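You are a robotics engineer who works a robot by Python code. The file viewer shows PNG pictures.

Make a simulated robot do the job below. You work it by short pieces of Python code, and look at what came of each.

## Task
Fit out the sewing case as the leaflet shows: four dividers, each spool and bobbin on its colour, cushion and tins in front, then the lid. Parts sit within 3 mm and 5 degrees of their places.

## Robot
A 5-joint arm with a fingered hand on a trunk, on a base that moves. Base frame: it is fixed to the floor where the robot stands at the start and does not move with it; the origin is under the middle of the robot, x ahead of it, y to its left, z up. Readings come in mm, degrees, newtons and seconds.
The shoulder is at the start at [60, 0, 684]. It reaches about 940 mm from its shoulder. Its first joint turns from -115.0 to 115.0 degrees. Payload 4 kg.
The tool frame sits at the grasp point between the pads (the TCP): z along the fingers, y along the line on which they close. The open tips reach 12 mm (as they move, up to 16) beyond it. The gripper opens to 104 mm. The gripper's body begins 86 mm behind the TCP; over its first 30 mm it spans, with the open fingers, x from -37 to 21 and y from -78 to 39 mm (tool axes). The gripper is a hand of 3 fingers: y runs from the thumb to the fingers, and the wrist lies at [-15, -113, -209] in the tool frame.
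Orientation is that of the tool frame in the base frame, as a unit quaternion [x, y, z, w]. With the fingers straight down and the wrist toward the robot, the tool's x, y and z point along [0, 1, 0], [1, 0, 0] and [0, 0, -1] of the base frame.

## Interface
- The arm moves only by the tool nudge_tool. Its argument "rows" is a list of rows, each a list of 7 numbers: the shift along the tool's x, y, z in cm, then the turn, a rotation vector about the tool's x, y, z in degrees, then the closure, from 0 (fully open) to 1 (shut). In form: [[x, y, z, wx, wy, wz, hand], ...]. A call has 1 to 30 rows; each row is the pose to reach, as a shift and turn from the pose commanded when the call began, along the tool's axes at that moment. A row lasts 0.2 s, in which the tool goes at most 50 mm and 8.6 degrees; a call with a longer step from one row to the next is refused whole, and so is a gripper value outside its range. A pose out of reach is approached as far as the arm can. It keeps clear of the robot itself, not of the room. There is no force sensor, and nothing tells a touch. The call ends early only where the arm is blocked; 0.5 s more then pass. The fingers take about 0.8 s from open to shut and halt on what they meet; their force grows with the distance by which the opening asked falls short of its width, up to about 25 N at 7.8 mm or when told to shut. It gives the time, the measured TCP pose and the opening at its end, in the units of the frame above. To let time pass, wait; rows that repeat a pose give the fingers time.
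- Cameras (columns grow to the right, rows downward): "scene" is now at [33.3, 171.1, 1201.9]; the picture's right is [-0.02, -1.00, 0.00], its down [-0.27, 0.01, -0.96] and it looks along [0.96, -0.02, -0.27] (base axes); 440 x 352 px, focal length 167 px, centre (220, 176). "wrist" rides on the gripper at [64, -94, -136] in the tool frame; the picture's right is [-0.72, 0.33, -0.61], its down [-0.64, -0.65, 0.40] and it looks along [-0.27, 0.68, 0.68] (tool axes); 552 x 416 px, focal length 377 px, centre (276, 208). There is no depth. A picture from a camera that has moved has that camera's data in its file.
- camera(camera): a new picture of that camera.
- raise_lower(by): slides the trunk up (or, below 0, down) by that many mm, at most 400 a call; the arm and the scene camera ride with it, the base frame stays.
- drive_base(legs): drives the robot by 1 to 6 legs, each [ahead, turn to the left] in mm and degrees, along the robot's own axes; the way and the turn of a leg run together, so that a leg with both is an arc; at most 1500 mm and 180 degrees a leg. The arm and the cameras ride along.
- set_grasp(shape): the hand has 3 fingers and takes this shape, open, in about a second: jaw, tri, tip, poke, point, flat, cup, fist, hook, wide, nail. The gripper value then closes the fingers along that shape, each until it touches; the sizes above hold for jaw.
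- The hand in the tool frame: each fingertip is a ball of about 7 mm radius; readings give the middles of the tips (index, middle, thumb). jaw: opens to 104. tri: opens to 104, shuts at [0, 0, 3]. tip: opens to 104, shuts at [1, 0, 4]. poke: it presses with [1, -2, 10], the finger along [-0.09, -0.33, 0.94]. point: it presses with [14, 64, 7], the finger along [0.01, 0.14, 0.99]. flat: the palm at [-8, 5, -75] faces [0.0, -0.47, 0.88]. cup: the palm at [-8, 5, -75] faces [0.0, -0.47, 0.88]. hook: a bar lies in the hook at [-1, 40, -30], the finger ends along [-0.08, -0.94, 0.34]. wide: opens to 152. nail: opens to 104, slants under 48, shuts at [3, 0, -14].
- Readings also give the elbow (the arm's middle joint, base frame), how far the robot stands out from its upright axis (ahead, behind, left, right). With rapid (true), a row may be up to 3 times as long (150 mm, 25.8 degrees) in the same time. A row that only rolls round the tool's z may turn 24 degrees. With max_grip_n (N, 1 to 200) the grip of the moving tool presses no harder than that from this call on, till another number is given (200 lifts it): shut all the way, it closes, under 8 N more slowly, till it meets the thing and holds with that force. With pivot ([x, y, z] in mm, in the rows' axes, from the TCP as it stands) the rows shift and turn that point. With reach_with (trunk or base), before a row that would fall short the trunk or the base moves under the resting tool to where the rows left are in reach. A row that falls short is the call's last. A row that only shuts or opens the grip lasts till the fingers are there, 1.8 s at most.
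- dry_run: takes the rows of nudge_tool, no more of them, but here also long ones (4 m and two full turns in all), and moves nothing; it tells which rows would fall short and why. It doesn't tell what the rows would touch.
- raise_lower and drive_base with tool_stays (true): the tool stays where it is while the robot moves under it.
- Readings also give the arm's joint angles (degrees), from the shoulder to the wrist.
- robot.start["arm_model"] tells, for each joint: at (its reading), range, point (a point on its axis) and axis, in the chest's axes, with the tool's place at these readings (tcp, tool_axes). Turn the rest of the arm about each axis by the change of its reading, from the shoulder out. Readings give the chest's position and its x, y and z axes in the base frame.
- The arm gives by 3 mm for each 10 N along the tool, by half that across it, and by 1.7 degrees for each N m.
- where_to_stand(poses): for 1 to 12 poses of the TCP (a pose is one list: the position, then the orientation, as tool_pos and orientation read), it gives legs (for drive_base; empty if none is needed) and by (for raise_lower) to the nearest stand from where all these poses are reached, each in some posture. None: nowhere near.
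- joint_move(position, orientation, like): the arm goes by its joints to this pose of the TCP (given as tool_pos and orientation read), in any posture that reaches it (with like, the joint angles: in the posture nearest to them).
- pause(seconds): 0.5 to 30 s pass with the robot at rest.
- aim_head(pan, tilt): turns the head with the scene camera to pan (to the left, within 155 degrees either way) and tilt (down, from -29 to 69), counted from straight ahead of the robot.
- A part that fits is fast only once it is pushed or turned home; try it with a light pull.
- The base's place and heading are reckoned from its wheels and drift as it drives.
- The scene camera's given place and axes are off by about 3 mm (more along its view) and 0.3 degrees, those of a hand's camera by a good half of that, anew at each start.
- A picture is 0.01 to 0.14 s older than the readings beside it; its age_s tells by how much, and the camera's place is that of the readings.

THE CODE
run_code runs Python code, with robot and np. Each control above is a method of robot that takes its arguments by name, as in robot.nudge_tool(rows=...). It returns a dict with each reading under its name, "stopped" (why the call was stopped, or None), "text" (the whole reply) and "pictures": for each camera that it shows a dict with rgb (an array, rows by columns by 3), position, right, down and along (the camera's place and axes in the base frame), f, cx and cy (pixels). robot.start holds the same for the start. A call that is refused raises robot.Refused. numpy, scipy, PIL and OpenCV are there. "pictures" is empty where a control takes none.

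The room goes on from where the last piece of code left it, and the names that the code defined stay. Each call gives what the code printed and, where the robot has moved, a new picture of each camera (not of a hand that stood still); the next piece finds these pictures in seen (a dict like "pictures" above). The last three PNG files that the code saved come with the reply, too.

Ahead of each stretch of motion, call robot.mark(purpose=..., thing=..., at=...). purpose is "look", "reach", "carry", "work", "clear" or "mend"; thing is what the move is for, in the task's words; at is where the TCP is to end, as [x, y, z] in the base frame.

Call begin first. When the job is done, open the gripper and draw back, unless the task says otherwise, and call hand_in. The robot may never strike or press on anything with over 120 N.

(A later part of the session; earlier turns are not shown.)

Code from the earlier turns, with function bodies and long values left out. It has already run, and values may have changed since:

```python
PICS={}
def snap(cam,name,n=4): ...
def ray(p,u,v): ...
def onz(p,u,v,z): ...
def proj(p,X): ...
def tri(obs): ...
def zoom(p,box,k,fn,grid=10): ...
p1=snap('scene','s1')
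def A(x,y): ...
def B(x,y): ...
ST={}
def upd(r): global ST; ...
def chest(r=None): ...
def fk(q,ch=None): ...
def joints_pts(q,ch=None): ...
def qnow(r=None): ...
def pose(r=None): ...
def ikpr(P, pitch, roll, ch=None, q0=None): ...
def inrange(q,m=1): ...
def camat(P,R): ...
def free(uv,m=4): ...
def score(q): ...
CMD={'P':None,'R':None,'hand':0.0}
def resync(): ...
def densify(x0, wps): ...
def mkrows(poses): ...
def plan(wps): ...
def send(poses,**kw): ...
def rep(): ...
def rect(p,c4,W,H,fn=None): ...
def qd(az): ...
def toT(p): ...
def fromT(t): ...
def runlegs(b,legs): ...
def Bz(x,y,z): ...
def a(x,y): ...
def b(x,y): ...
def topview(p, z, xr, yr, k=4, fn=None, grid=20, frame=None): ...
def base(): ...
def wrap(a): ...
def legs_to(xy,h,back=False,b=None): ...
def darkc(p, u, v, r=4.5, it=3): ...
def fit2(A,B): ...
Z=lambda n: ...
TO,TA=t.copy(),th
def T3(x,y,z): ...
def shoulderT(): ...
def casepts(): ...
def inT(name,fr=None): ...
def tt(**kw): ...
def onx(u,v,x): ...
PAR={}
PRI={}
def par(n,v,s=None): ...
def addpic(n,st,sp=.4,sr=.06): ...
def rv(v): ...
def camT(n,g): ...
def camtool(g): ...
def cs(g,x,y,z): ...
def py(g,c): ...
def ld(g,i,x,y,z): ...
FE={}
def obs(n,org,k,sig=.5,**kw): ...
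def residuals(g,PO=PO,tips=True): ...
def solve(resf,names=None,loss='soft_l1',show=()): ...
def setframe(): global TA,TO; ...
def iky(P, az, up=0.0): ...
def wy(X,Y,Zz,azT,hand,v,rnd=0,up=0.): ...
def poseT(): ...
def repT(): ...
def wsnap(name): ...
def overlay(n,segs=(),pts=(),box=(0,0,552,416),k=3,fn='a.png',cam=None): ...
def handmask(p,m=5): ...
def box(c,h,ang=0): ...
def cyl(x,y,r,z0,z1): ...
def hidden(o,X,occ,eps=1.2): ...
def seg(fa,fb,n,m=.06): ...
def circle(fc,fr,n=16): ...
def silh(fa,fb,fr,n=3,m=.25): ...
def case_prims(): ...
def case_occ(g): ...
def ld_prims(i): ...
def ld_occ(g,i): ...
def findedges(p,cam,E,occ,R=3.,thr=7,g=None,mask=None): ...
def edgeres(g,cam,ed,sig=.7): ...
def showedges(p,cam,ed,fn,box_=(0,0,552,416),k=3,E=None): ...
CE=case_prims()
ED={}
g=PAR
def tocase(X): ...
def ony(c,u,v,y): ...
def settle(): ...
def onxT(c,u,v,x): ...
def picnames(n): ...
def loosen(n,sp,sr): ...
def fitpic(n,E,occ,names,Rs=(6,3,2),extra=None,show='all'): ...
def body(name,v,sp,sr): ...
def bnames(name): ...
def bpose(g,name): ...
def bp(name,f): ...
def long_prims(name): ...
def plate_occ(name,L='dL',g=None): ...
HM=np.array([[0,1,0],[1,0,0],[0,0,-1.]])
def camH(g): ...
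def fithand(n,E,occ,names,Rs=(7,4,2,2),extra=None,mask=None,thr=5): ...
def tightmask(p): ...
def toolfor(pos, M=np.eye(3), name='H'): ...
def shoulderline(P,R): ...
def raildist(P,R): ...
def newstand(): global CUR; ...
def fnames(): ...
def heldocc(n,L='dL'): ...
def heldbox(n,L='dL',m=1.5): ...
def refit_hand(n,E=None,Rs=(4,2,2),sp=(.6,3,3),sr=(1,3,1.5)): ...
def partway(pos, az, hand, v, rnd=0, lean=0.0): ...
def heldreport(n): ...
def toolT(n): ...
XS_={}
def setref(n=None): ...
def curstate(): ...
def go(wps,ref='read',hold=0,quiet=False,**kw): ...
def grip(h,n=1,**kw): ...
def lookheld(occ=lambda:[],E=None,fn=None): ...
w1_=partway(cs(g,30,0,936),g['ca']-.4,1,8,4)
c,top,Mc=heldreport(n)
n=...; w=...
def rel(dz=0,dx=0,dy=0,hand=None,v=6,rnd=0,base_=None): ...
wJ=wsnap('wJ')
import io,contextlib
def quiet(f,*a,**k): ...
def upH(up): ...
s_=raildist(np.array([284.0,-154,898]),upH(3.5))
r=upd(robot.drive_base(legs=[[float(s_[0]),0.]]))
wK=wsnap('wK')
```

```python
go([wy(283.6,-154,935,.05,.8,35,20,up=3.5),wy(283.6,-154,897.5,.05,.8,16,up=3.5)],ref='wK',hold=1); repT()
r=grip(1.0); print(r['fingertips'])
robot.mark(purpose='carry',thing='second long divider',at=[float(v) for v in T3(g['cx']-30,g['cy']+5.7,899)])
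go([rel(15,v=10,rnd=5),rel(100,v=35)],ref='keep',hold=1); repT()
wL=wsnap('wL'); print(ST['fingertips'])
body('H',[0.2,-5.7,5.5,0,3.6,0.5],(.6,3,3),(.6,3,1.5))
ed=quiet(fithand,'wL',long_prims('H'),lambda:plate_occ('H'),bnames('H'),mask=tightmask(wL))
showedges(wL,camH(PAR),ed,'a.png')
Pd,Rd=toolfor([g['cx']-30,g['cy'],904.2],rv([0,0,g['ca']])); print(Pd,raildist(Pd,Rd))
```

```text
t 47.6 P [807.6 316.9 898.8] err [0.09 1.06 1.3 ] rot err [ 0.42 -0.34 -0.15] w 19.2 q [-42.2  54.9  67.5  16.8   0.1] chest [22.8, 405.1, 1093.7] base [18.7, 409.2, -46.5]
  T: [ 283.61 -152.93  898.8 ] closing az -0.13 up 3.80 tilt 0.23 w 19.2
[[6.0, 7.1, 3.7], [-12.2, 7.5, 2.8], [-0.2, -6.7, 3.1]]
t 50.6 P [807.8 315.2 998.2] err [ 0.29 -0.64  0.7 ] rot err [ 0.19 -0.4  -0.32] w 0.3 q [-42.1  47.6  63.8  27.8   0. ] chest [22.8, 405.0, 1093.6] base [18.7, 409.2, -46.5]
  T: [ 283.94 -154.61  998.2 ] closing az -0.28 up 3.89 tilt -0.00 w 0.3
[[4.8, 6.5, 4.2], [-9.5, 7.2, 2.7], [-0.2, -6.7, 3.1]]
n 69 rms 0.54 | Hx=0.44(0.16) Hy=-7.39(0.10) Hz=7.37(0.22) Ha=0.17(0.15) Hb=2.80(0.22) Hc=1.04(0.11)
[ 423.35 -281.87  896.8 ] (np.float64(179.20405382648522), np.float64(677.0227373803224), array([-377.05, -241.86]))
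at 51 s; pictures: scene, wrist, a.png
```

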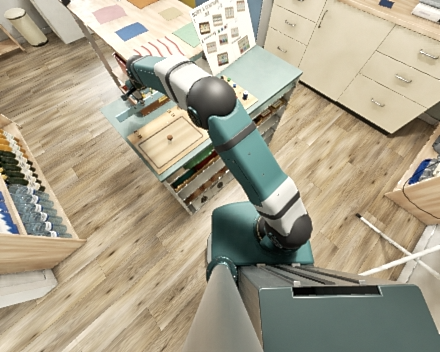

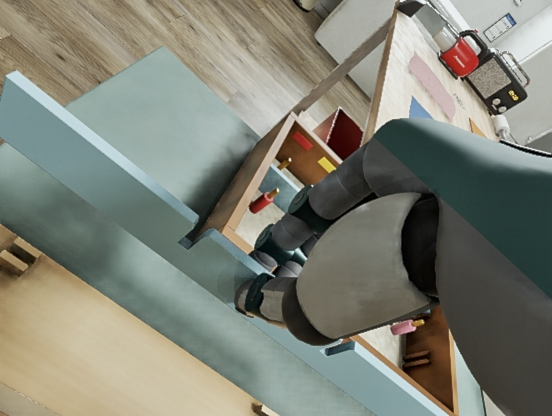

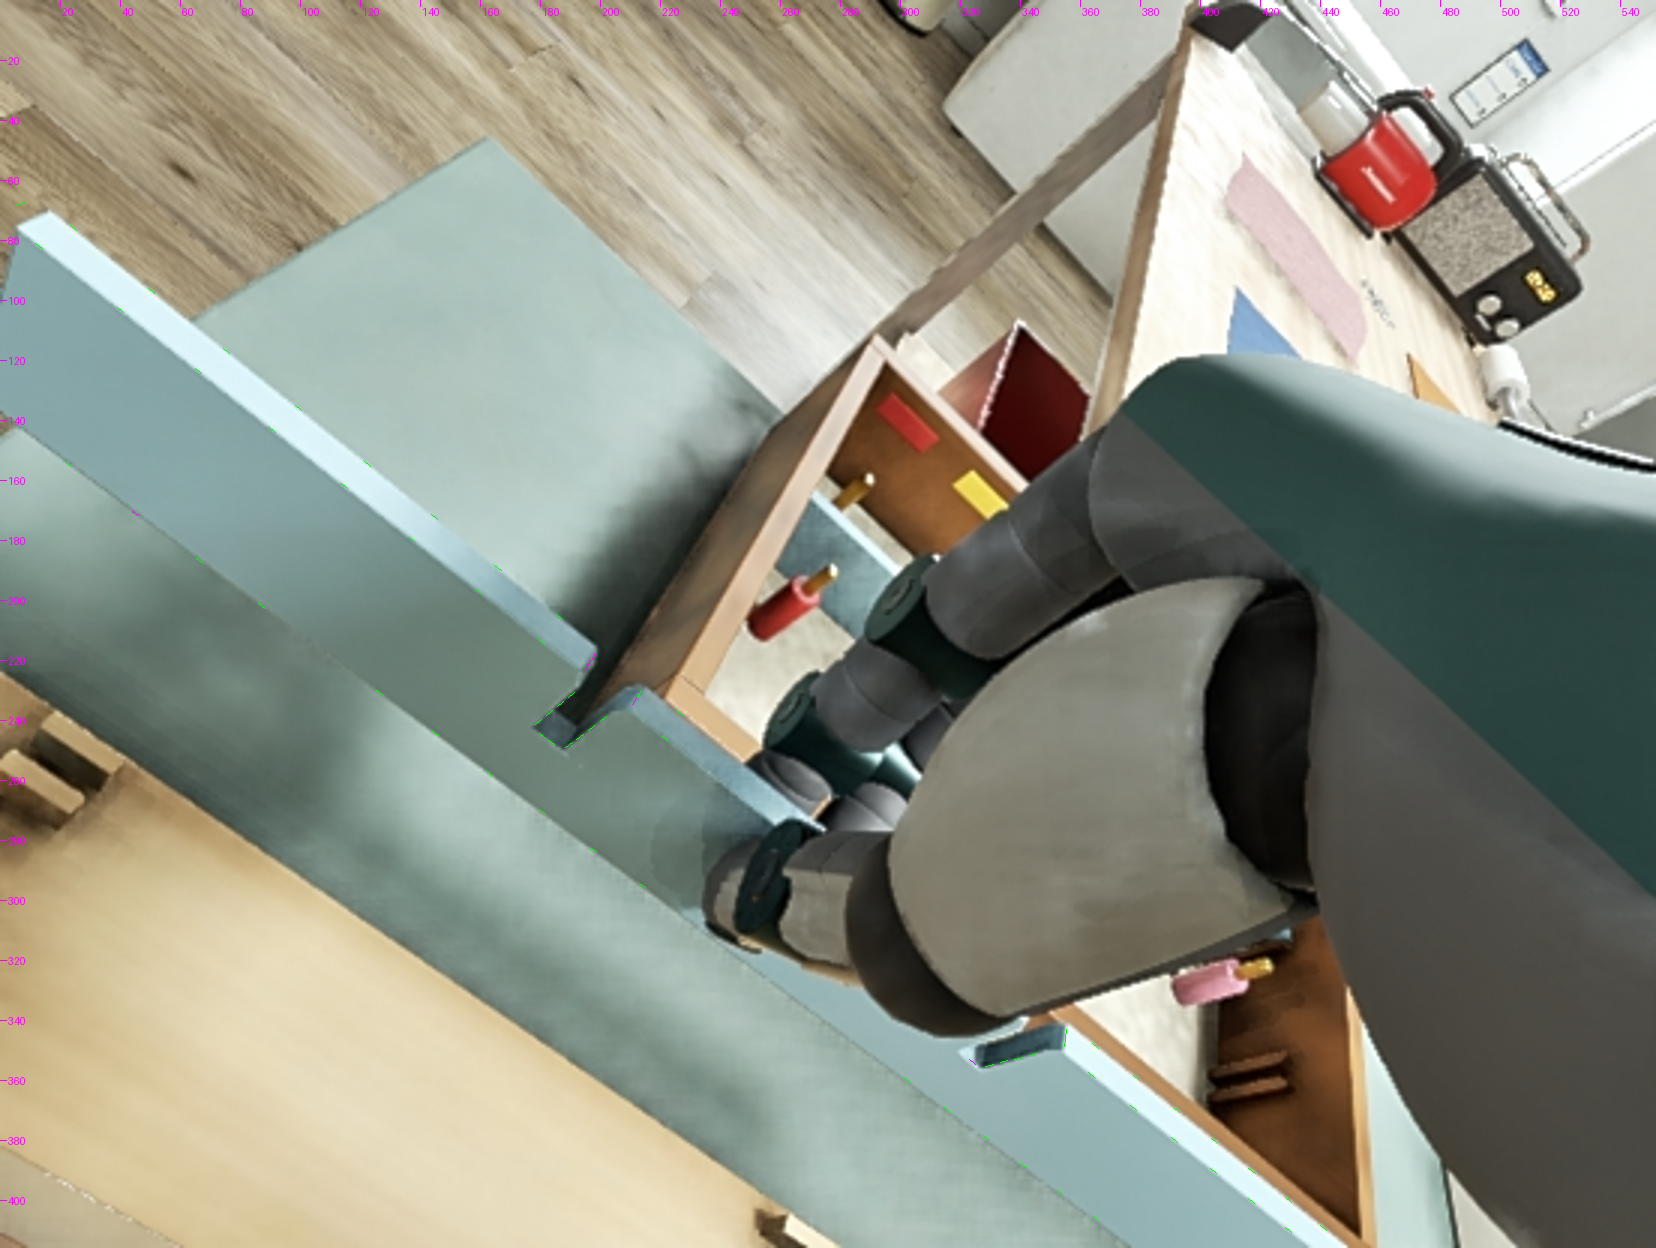

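```python
def plate_segs(name,L='dL'):
    g=PAR; o,M=bpose(g,name); c=[o+M@np.array([sx*g['dT'],sy*g[L],z]) for sx in(1,-1) for sy in (1,-1) for z in (0,-g['dH'])]
    return [(c[i],c[j]) for i in range(8) for j in range(i) if bin(i^j).count('1')==1]
overlay('wL',plate_segs('H'),box=(0,50,120,160),k=8,cam=camH(PAR))
body('H',[PAR[k] for k in bnames('H')],(.6,3,3),(1,3,1.5))
ex=lambda g:np.r_[(proj(camH(g),bp('H',lambda g:(g['dT'],g['dL'],0))(g))[0]-(50/3,210.5/3))/.5,(proj(camH(g),bp('H',lambda g:(-g['dT'],g['dL'],0))(g))[0]-(18/3,228/3))/.5]
ed=fithand('wL',long_prims('H'),lambda:plate_occ('H'),bnames('H'),Rs=(3,2,2),extra=ex,mask=tightmask(wL)); print(ex(PAR))
showedges(wL,camH(PAR),ed,'b.png')
```

```text
n 73 rms 1.22 | 
n 74 rms 0.55 | 
n 74 rms 0.55 | Hx=1.46(0.13) Hy=-7.77(0.10) Hz=5.99(0.18) Ha=-0.77(0.13) Hb=3.37(0.21) Hc=0.36(0.09)
[ 0.19  0.36 -1.37 -0.58]
at 51 s; pictures: a.png, b.png
```

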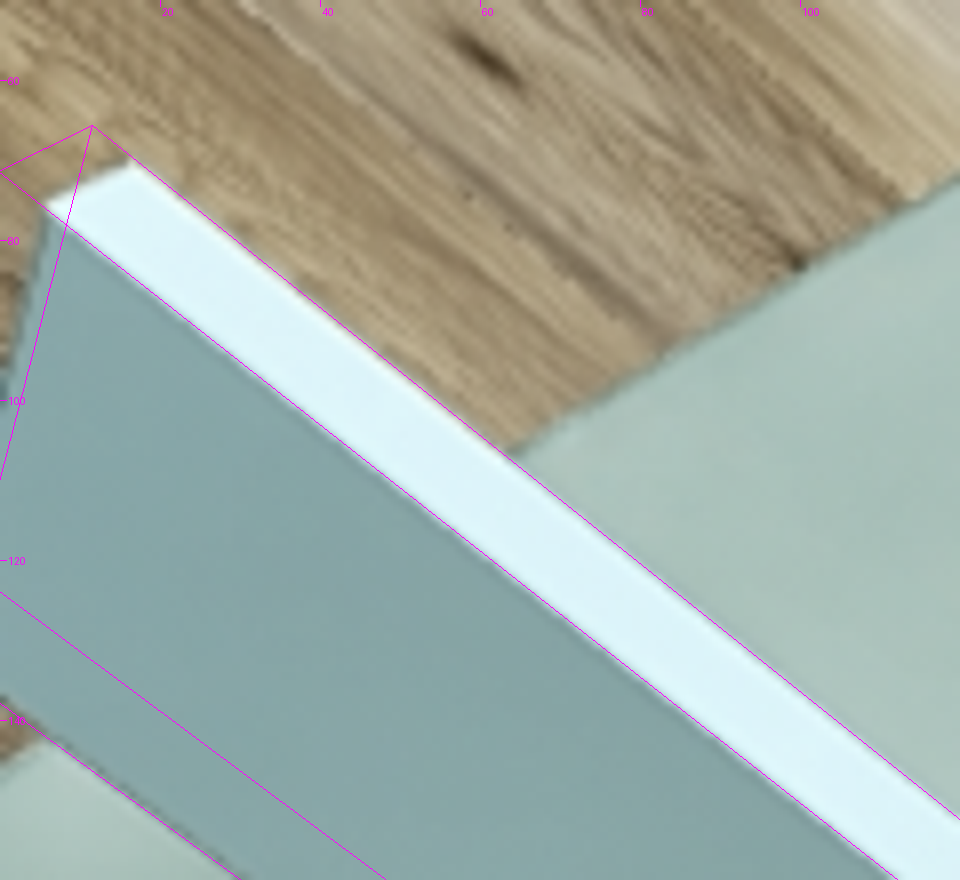

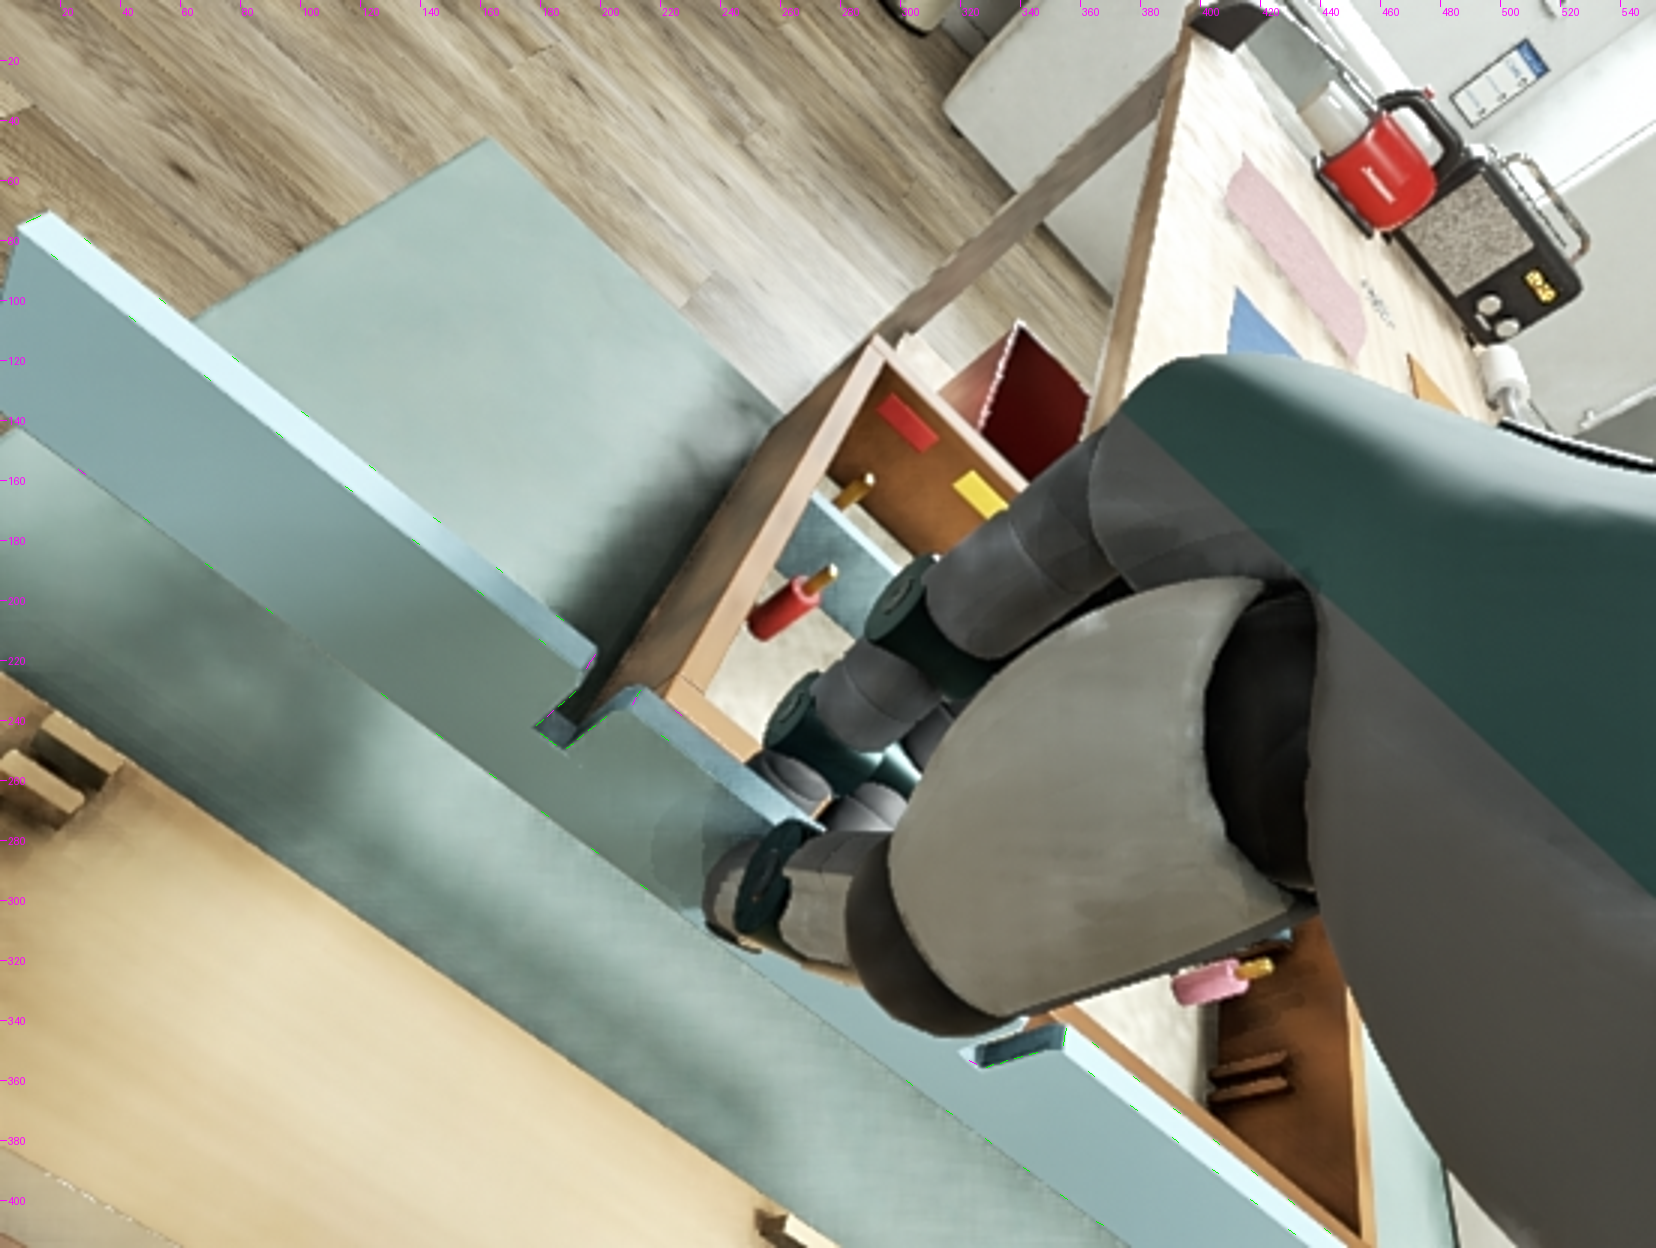

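```python
def refit_hand(n,E=None,Rs=(4,2,2),sp=(.6,3,3),sr=(1,3,1.5),L='dL'):
    body('H',[PAR[k] for k in bnames('H')],sp,sr); PRI['Hx']=(1.1,.6)
    return fithand(n,E or long_prims('H'),lambda:plate_occ('H',L),bnames('H'),Rs=Rs,mask=tightmask(PICS[n]))
Pd,Rd=toolfor([g['cx']-30,g['cy'],904.2],rv([0,0,g['ca']])); s_=raildist(Pd,Rd); print(s_)
r=upd(robot.drive_base(legs=[[float(s_[0]),0.]])); print(r['stopped']); setref(); rep(); newstand(); repT()
wM=wsnap('wM'); loosen('wM',.8,.1)
quiet(refit_hand,'wM')
occ1=lambda:plate_occ('D1')
quiet(fitpic,'wM',CE,lambda:case_occ(PAR)+occ1()+heldbox('wM'),fnames()+picnames('wM'),Rs=(6,3,2)); setframe(); heldreport('wM')
w=partway(cs(g,-30,0,964.5),g['ca'],1,20); print(partway.tilt)
go([w],ref='wM',hold=1)
n=lookheld(occ1,fn='a.png')
```

```text
(np.float64(214.207306671635), np.float64(648.5146477183303), array([-351.07, -265.31]))
None
t 52.3 P [954.1 162.9 998.8] err [0. 0. 0.] rot err [ 0.01 -0.    0.  ] w 0.3 q [-42.1  47.7  63.7  27.8   0. ] chest [167.5, 251.8, 1093.3] base [171.1, 253.1, -46.6]
  T: [ 441.55 -295.17  998.8 ] closing az -0.11 up 3.82 tilt -0.09 w 0.3
n 72 rms 0.71 | Hx=1.44(0.14) Hy=-7.36(0.10) Hz=6.02(0.19) Ha=-1.14(0.14) Hb=3.97(0.21) Hc=0.05(0.10)
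n 113 rms 0.62 | ox4=538.51(1.09) oy4=490.29(1.28) oa4=-4.49(0.12) wMpx=-0.00(0.80) wMpy=0.00(0.80) wMpz=0.44(0.31) wMrx=0.00(0.08) wMry=-0.01(0.09) wMrz=0.00(0.10)
held in case frame: x -11.95 y -12.71 top 1004.18 | az -0.14 tilt -1.21 lean 0.13
-0.565500283145935
t 53.5 P [938.1 176.5 957. ] err [ 0.67  0.26 -1.47] rot err [ 0.22 -0.23 -0.07] w 0.3 q [-43.1  46.9  72.2  19.7   1. ] chest [168.0, 251.4, 1093.2] base [171.0, 253.2, -46.6]
n 72 rms 0.51 | Hx=1.46(0.14) Hy=-7.52(0.09) Hz=6.00(0.19) Ha=-0.97(0.14) Hb=3.91(0.21) Hc=0.20(0.10)
n 135 rms 0.46 | p5px=0.21(0.21) p5py=-0.52(0.43) p5pz=-0.74(0.32) p5rx=-0.03(0.08) p5ry=0.08(0.07) p5rz=0.08(0.06)
held in case frame: x -28.31 y -0.65 top 963.57 | az 0.23 tilt -0.37 lean -0.22
at 54 s; pictures: scene, wrist, a.png
```

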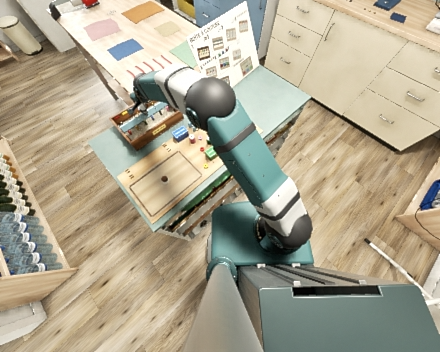

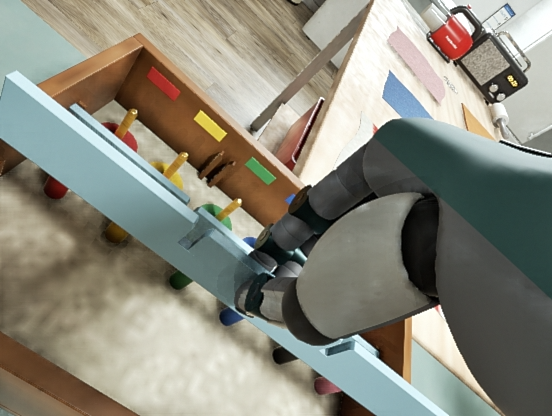

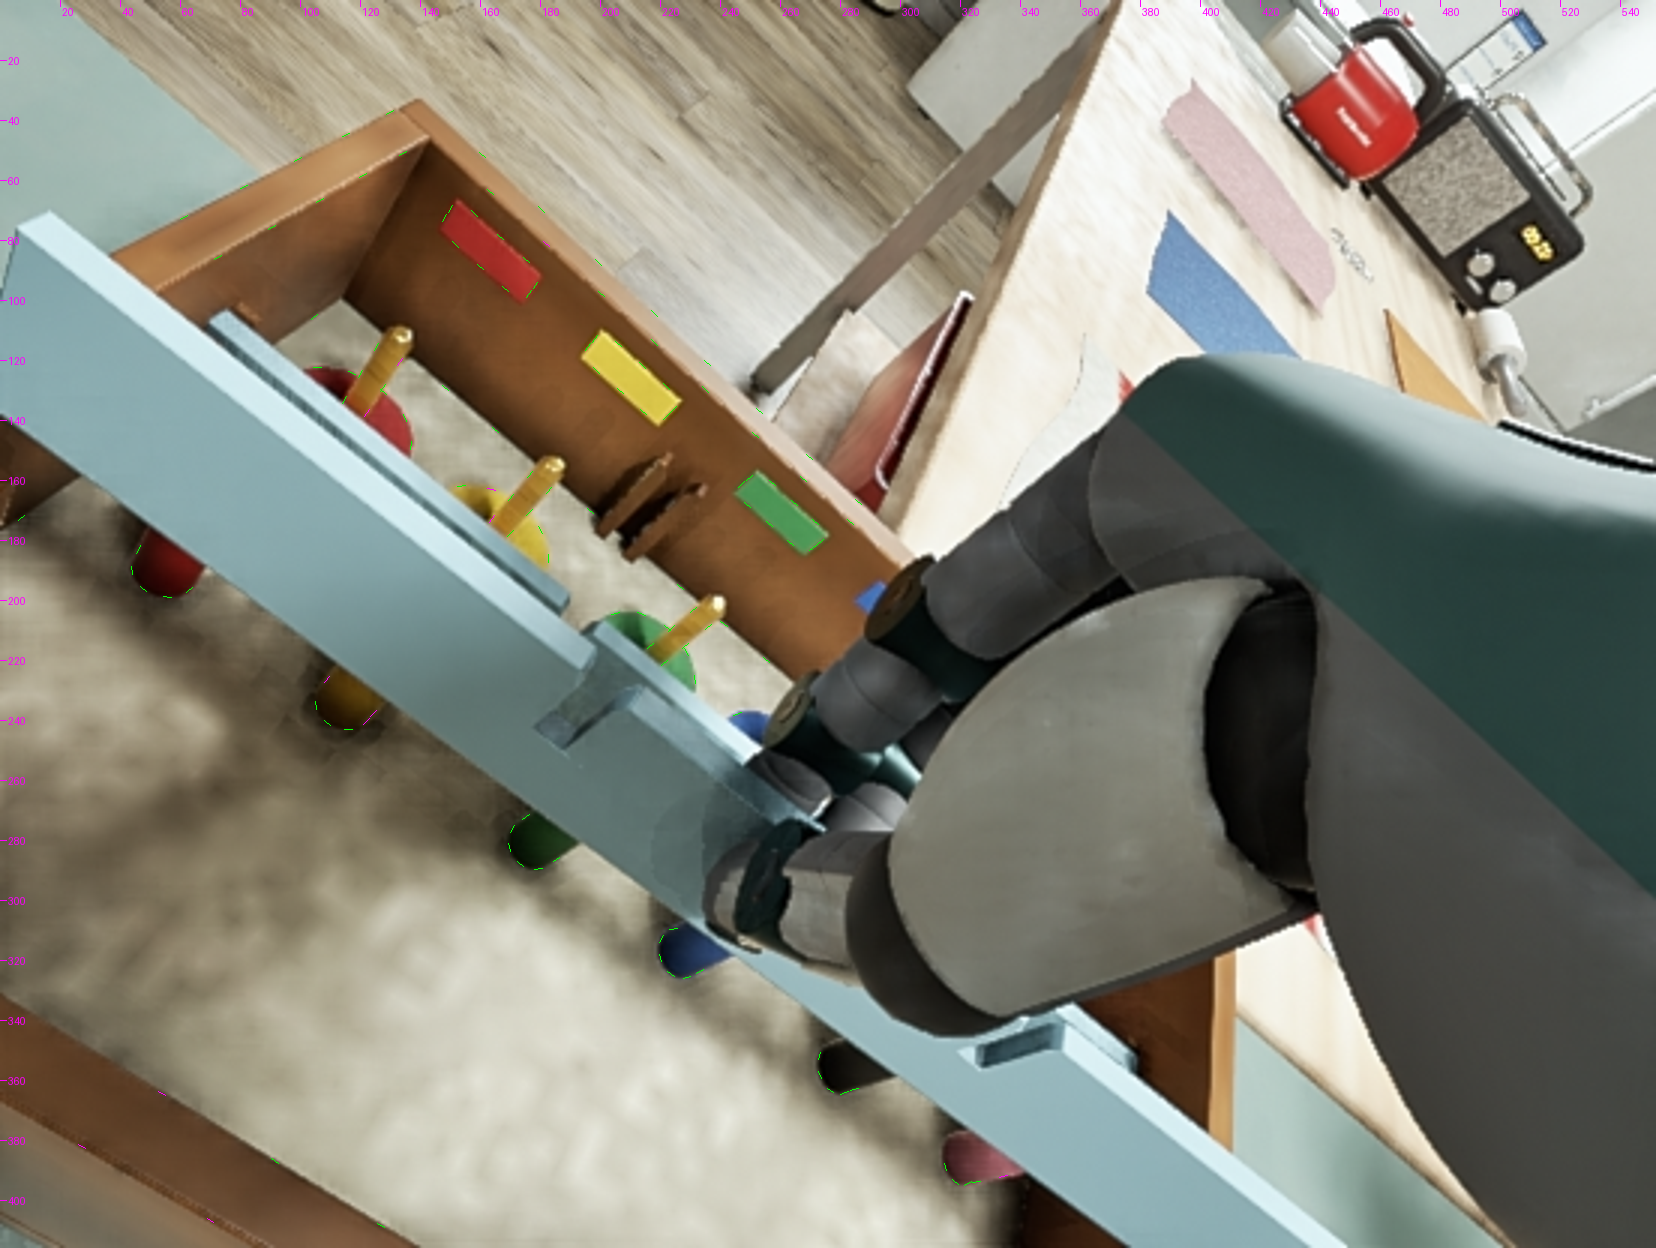

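```python
def inhand(): return np.array([PAR[k] for k in bnames('H')])
h0=inhand()
wa=partway(cs(g,-30,.25,962.5),g['ca'],1,3,1); w=partway(cs(g,-30,.25,944),g['ca'],1,6); print(partway.tilt)
go([wa,w],ref=n,hold=1)
n=lookheld(occ1); c,top,Mc=heldreport(n); print(inhand()-h0)
if abs(top-944)<1.5 and np.abs(inhand()-h0)[[2,3]].max()<.8:
    wa=partway(cs(g,-30,0,937),g['ca'],1,7,3); w=partway(cs(g,-30,0,912),g['ca'],1,7)
    go([wa,w],ref=n,hold=1)
    n=lookheld(occ1,fn='a.png'); print(inhand()-h0)
```

```text
-0.19128869422141836
t 54.6 P [935.9 177.7 938.9] err [-1.56  1.02  0.88] rot err [-0.06  0.13  0.01] w 0.3 q [-43.1  48.1  73.2  17.9   1.3] chest [168.0, 251.3, 1093.2] base [171.0, 253.2, -46.6]
n 71 rms 0.39 | Hx=1.45(0.14) Hy=-7.55(0.10) Hz=6.02(0.20) Ha=-0.93(0.14) Hb=3.78(0.21) Hc=0.23(0.10)
n 99 rms 0.6 | p6px=0.77(0.17) p6py=-1.18(0.43) p6pz=-0.70(0.38) p6rx=0.00(0.09) p6ry=0.04(0.08) p6rz=0.05(0.08)
held in case frame: x -31.18 y -0.07 top 944.05 | az 0.13 tilt -0.08 lean 0.09
held in case frame: x -31.18 y -0.07 top 944.05 | az 0.13 tilt -0.08 lean 0.09
[-0.01 -0.03  0.03  0.04 -0.12  0.03]
t 56.2 P [938.2 177.6 904.6] err [ 0.76  1.14 -1.4 ] rot err [ 0.08 -0.   -0.04] w 0.2 q [-43.1  51.2  73.2  14.8   1.4] chest [168.2, 251.2, 1094.0] base [171.0, 253.2, -46.6]
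n 71 rms 0.56 | Hx=1.53(0.14) Hy=-8.37(0.10) Hz=5.82(0.19) Ha=0.90(0.14) Hb=4.13(0.21) Hc=0.19(0.10)
n 85 rms 0.75 | p7px=1.28(0.11) p7py=-1.34(0.36) p7pz=-0.08(0.31) p7rx=-0.02(0.09) p7ry=-0.02(0.07) p7rz=0.17(0.07)
held in case frame: x -29.36 y -0.72 top 911.64 | az 0.19 tilt 1.73 lean 0.35
[ 0.08 -0.85 -0.17  1.87  0.22 -0.02]
at 56 s; pictures: scene, wrist, a.png
```

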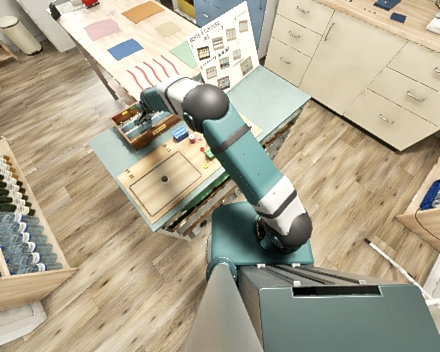

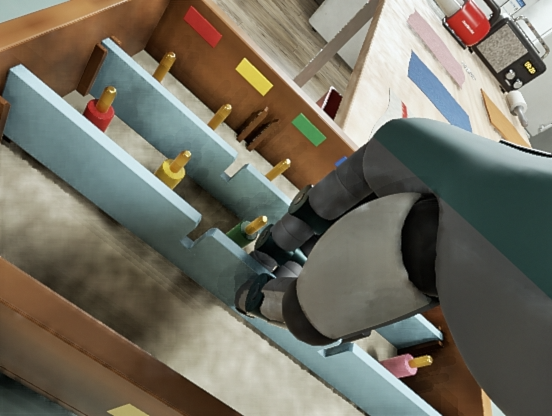

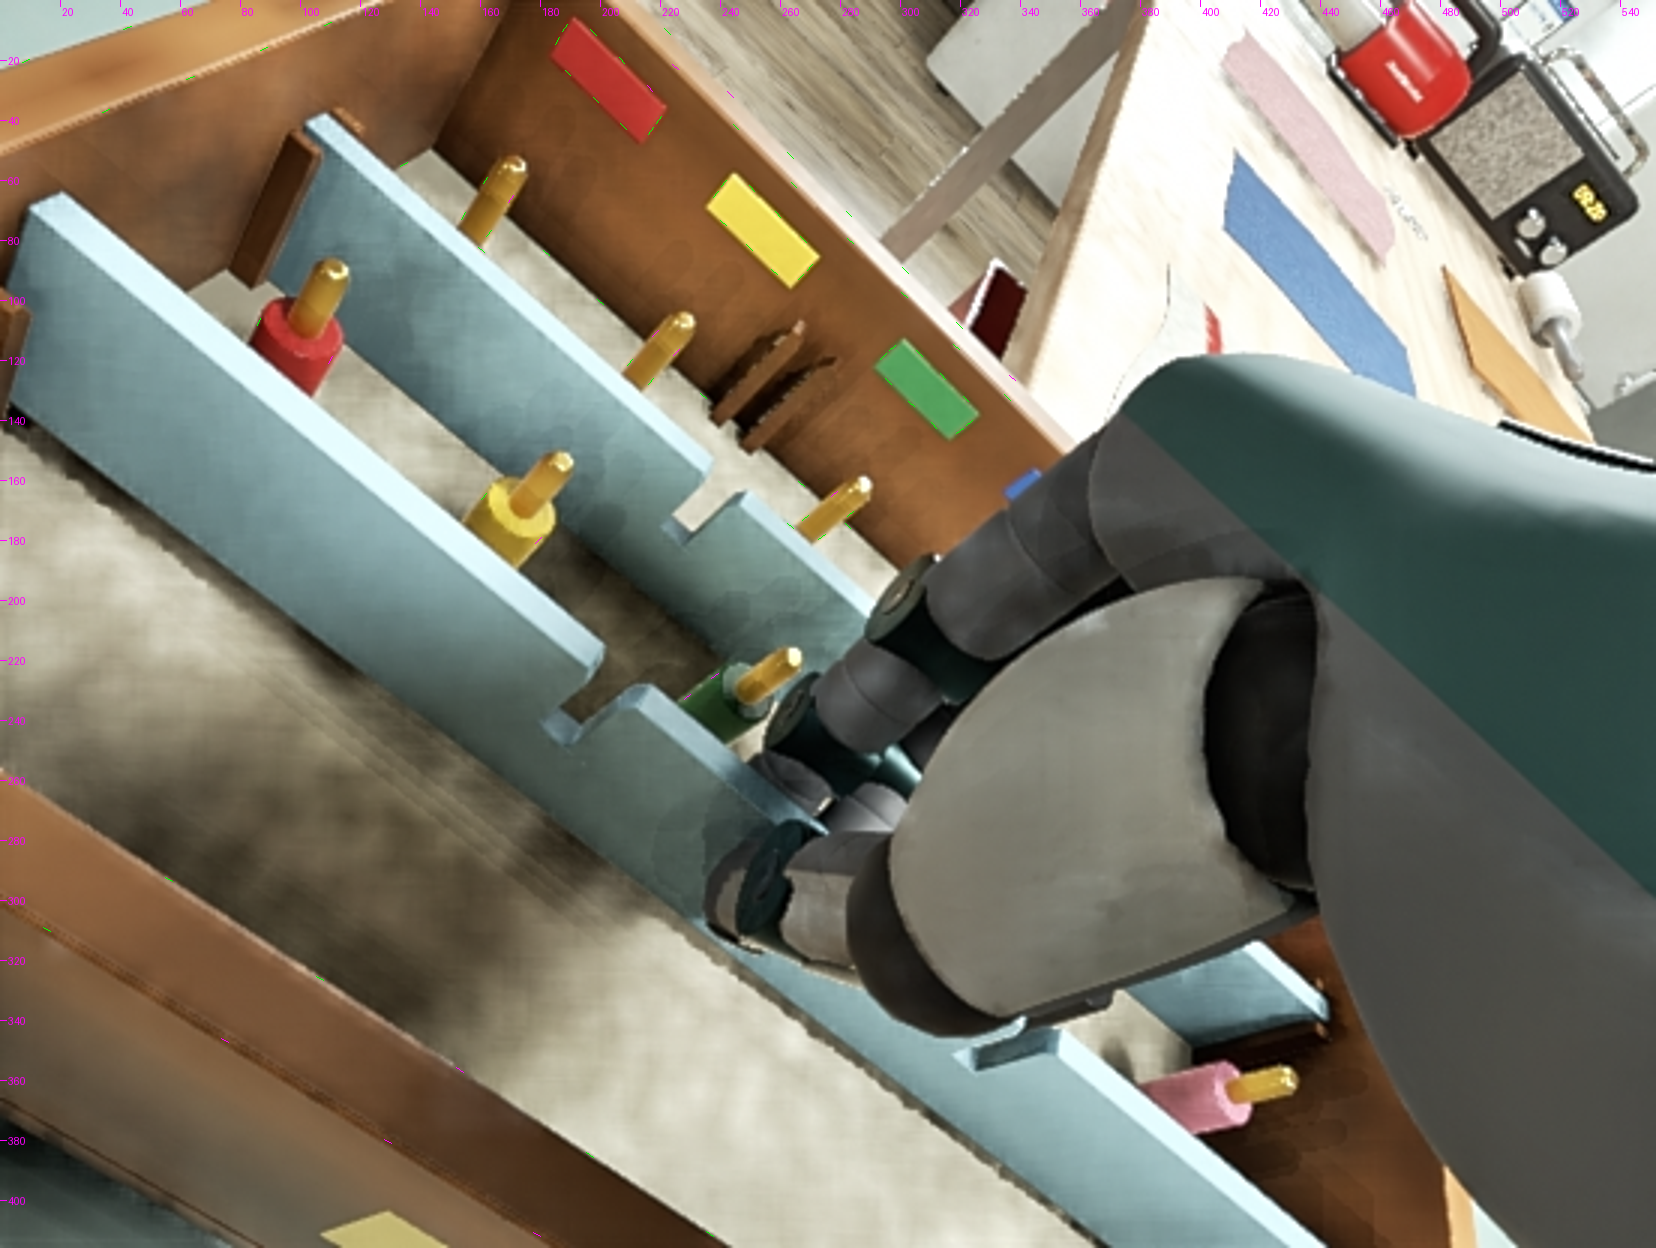

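```python
setref(n)
robot.mark(purpose='work',thing='second long divider, pressed home',at=[float(v) for v in CMD['P']-[0,0,9]])
go([rel(-9,dx=-.5,dy=0,v=4)],ref='keep',hold=1)
PAR['Ha']=-.6;PAR['Hy']=-7.7
n=lookheld(occ1)
```

```text
t 57.1 P [936.5 177.  898.5] err [-0.97  0.44  1.65] rot err [ 0.29 -0.19 -0.13] w 0.2 q [-43.1  51.8  73.6  13.7   1.3] chest [168.3, 251.5, 1094.1] base [171.0, 253.2, -46.6]
n 68 rms 0.4 | Hx=1.44(0.14) Hy=-7.62(0.10) Hz=6.24(0.19) Ha=-0.94(0.14) Hb=3.59(0.22) Hc=0.05(0.10)
n 84 rms 0.76 | p8px=0.56(0.10) p8py=-1.73(0.34) p8pz=-0.62(0.32) p8rx=-0.04(0.09) p8ry=0.03(0.07) p8rz=0.05(0.07)
held in case frame: x -30.37 y 0.08 top 903.82 | az -0.07 tilt -0.15 lean -0.15
at 57 s; pictures: scene, wrist
```

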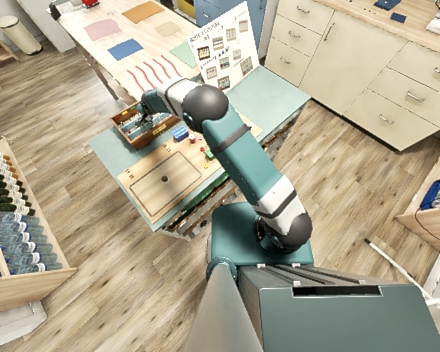

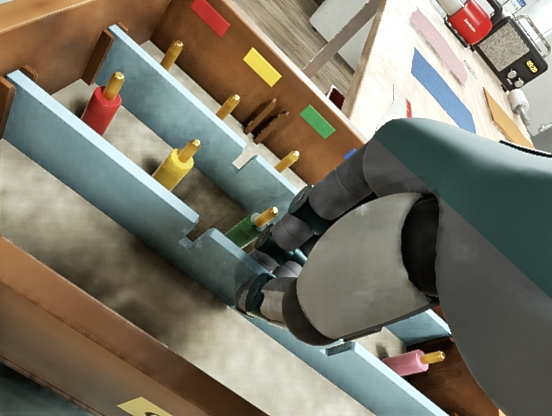

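```python
robot.mark(purpose='clear',thing='second long divider',at=[float(v) for v in CMD['P']+rv([0,0,TA])@[-130,0,120]])
grip(.88)
go([rel(40,v=20,rnd=15),rel(120,dx=-130,hand=.87,v=40)],ref='keep',hold=1); repT()
wN=wsnap('wN'); loosen('wN',1.2,.12)
body('D2',[*cs(g,-30,0,904),0,0,g['ca']],1.5,(.5,2,.5))
occ2=lambda:plate_occ('D1')+plate_occ('D2')
quiet(fitpic,'wN',{**CE,**long_prims('D1'),**long_prims('D2')},lambda:case_occ(PAR)+occ2(),picnames('wN')+bnames('D1')+bnames('D2'),Rs=(3,2))
showedges(wN,camT('wN',PAR),ED['wN'],'a.png')
print('table BL',onz(camT('wD',PAR),537/3,38/3,863),onz(camT('wD',PAR),0,347/3,863),'front',onz(camT('wA',PAR),0,1105/3,863),onz(camT('wA',PAR),560/3,1178/3,863))
s4=snap('scene','s4'); 
for nm,uv,z in [('shelf corner',(117,211),0),('shelf far',(167,133),0)]:
    X=onz(p1,*uv,z); d=X[:2]-[554,480]; print(nm,rv([0,0,5.5])[:2,:2]@d)
for q1 in (-90,-100,90):
    ps=[fk(np.array([a_,45,75,23,0])) for a_ in np.linspace(qnow()[0],q1,12)]
    print(q1,robot.dry_run(rows=mkrows([(P,R,.87) for P,R in ps]))['text'])
print(toT(base()),base()[2]-TA)
```

```text
t 60.1 P [ 807.4  188.1 1017.8] err [-0.46  1.36  0.95] rot err [ 0.3  -0.19 -0.22] w 13.2 q [-43.3  21.7 103.9  13.5   1.5] chest [168.1, 251.3, 1094.0] base [171.0, 253.2, -46.6]
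  T: [ 291.72 -280.22 1017.8 ] closing az -0.17 up 3.93 tilt 1.05 w 13.2
n 257 rms 0.34 | wNpx=0.79(0.28) wNpy=-1.48(0.54) wNpz=0.61(0.52) wNrx=-0.08(0.08) wNry=-0.01(0.06) wNrz=0.04(0.06) D1x=483.54(0.96) D1y=-288.52(0.21) D1z=903.56(0.82) D1a=-0.06(0.32) D1b=-0.51(0.66) D1c=0.02(0.37) D2x=423.22(0.81) D2y=-289.13(0.20) D2z=903.50(0.86) D2a=-0.08(0.35) D2b=-0.25(0.51) D2c=0.02(0.33)
table BL [562.79   1.49 863.  ] [316.45   2.64 863.  ] front [  -4.93 -451.46  863.  ] [  -5.01 -617.72  863.  ]
shelf corner [483.65 814.54]
shelf far [2225.72  828.09]
-90 every row is in reach
fingertips at the last pose, as now bent (base frame): [[720.0, 718.0, 952.0], [732.0, 705.0, 952.0], [704.0, 694.0, 953.0]]
-100 every row is in reach
fingertips at the last pose, as now bent (base frame): [[624.0, 799.0, 952.0], [638.0, 789.0, 952.0], [612.0, 773.0, 953.0]]
90 every row is in reach
fingertips at the last pose, as now bent (base frame): [[-302.0, -296.0, 947.0], [-314.0, -284.0, 947.0], [-286.0, -273.0, 949.0]]
[-347.83 -265.14] -42.10998590788873
at 60 s; pictures: scene, wrist, a.png
```

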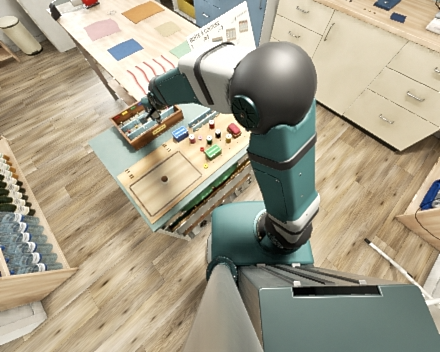

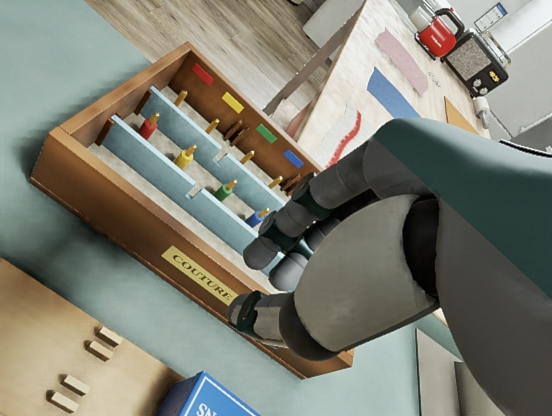

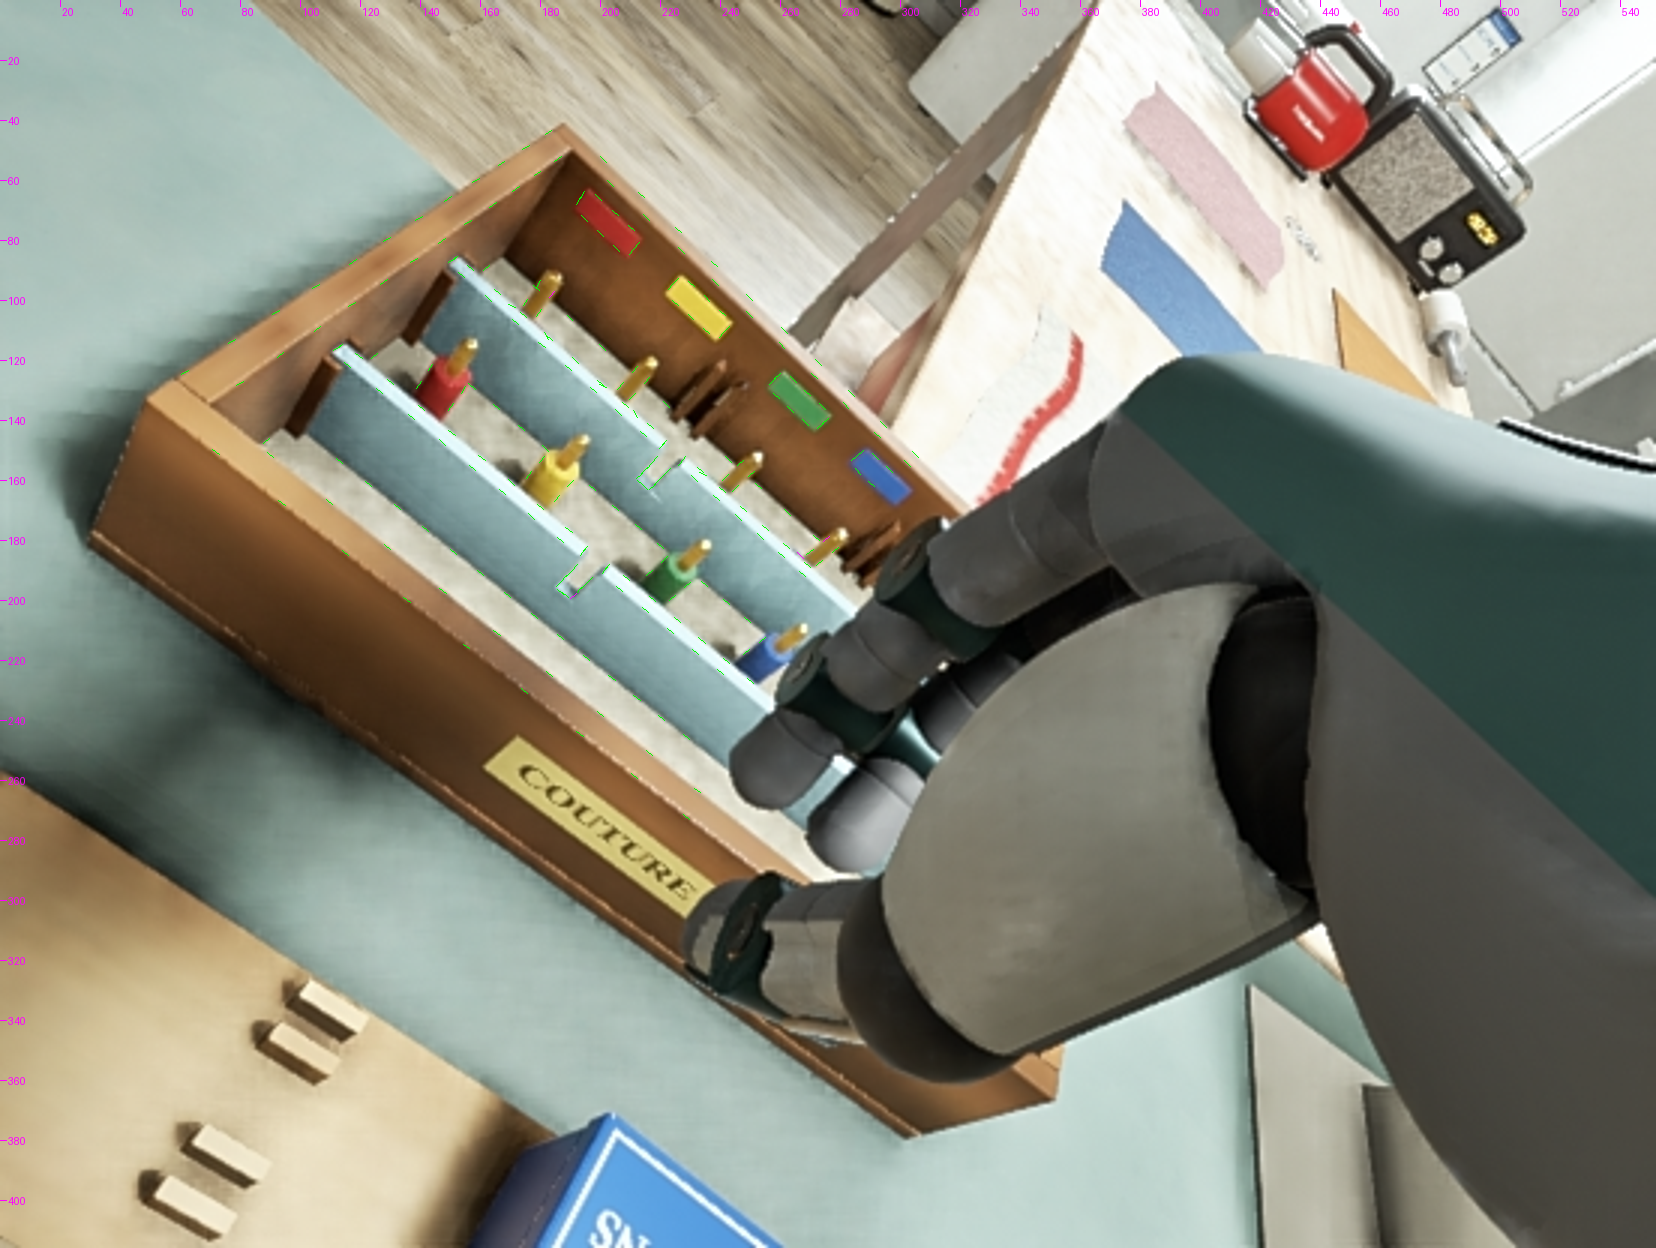

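```python
def baseT(): return np.r_[toT(base()),wrap(base()[2]-TA)]
def drive(legs):
    print('plan',runlegs(baseT(),legs))
    r=upd(robot.drive_base(legs=[[float(a),float(b)] for a,b in legs])); setref(); newstand(); print(r['stopped'],'t',r['clock'],'base T',baseT()); return r
robot.mark(purpose='reach',thing='rear short divider',at=[float(v) for v in T3(283.5,-500,898)])
drive([[-120,-49],[296,0]])
go([(T3(215,-500,1040),150,0,.87,42)],hold=1); repT()
wO=wsnap('wO')
g=PAR
overlay('wO',[],[FE[f](PAR) for f in FE if f[:2] in('st','FR','BR','sp','bo')]);
```

```text
plan [-399.76 -454.27  -91.11]
None t 64.4 base T [-397.83 -449.72  -90.31]
t 67.6 P [ 714.3  -26.3 1039.5] err [ 0.59 -1.3  -0.5 ] rot err [-0.   -0.11  0.16] w 13.2 q [-89.9  27.3  87.7  34.8  -0.2] chest [106.4, 71.0, 1093.2] base [106.7, 73.3, -94.8]
  T: [ 215.69 -501.25 1039.5 ] closing az -0.30 up -6.89 tilt -0.04 w 13.2
at 68 s; pictures: scene, wrist, a.png
```

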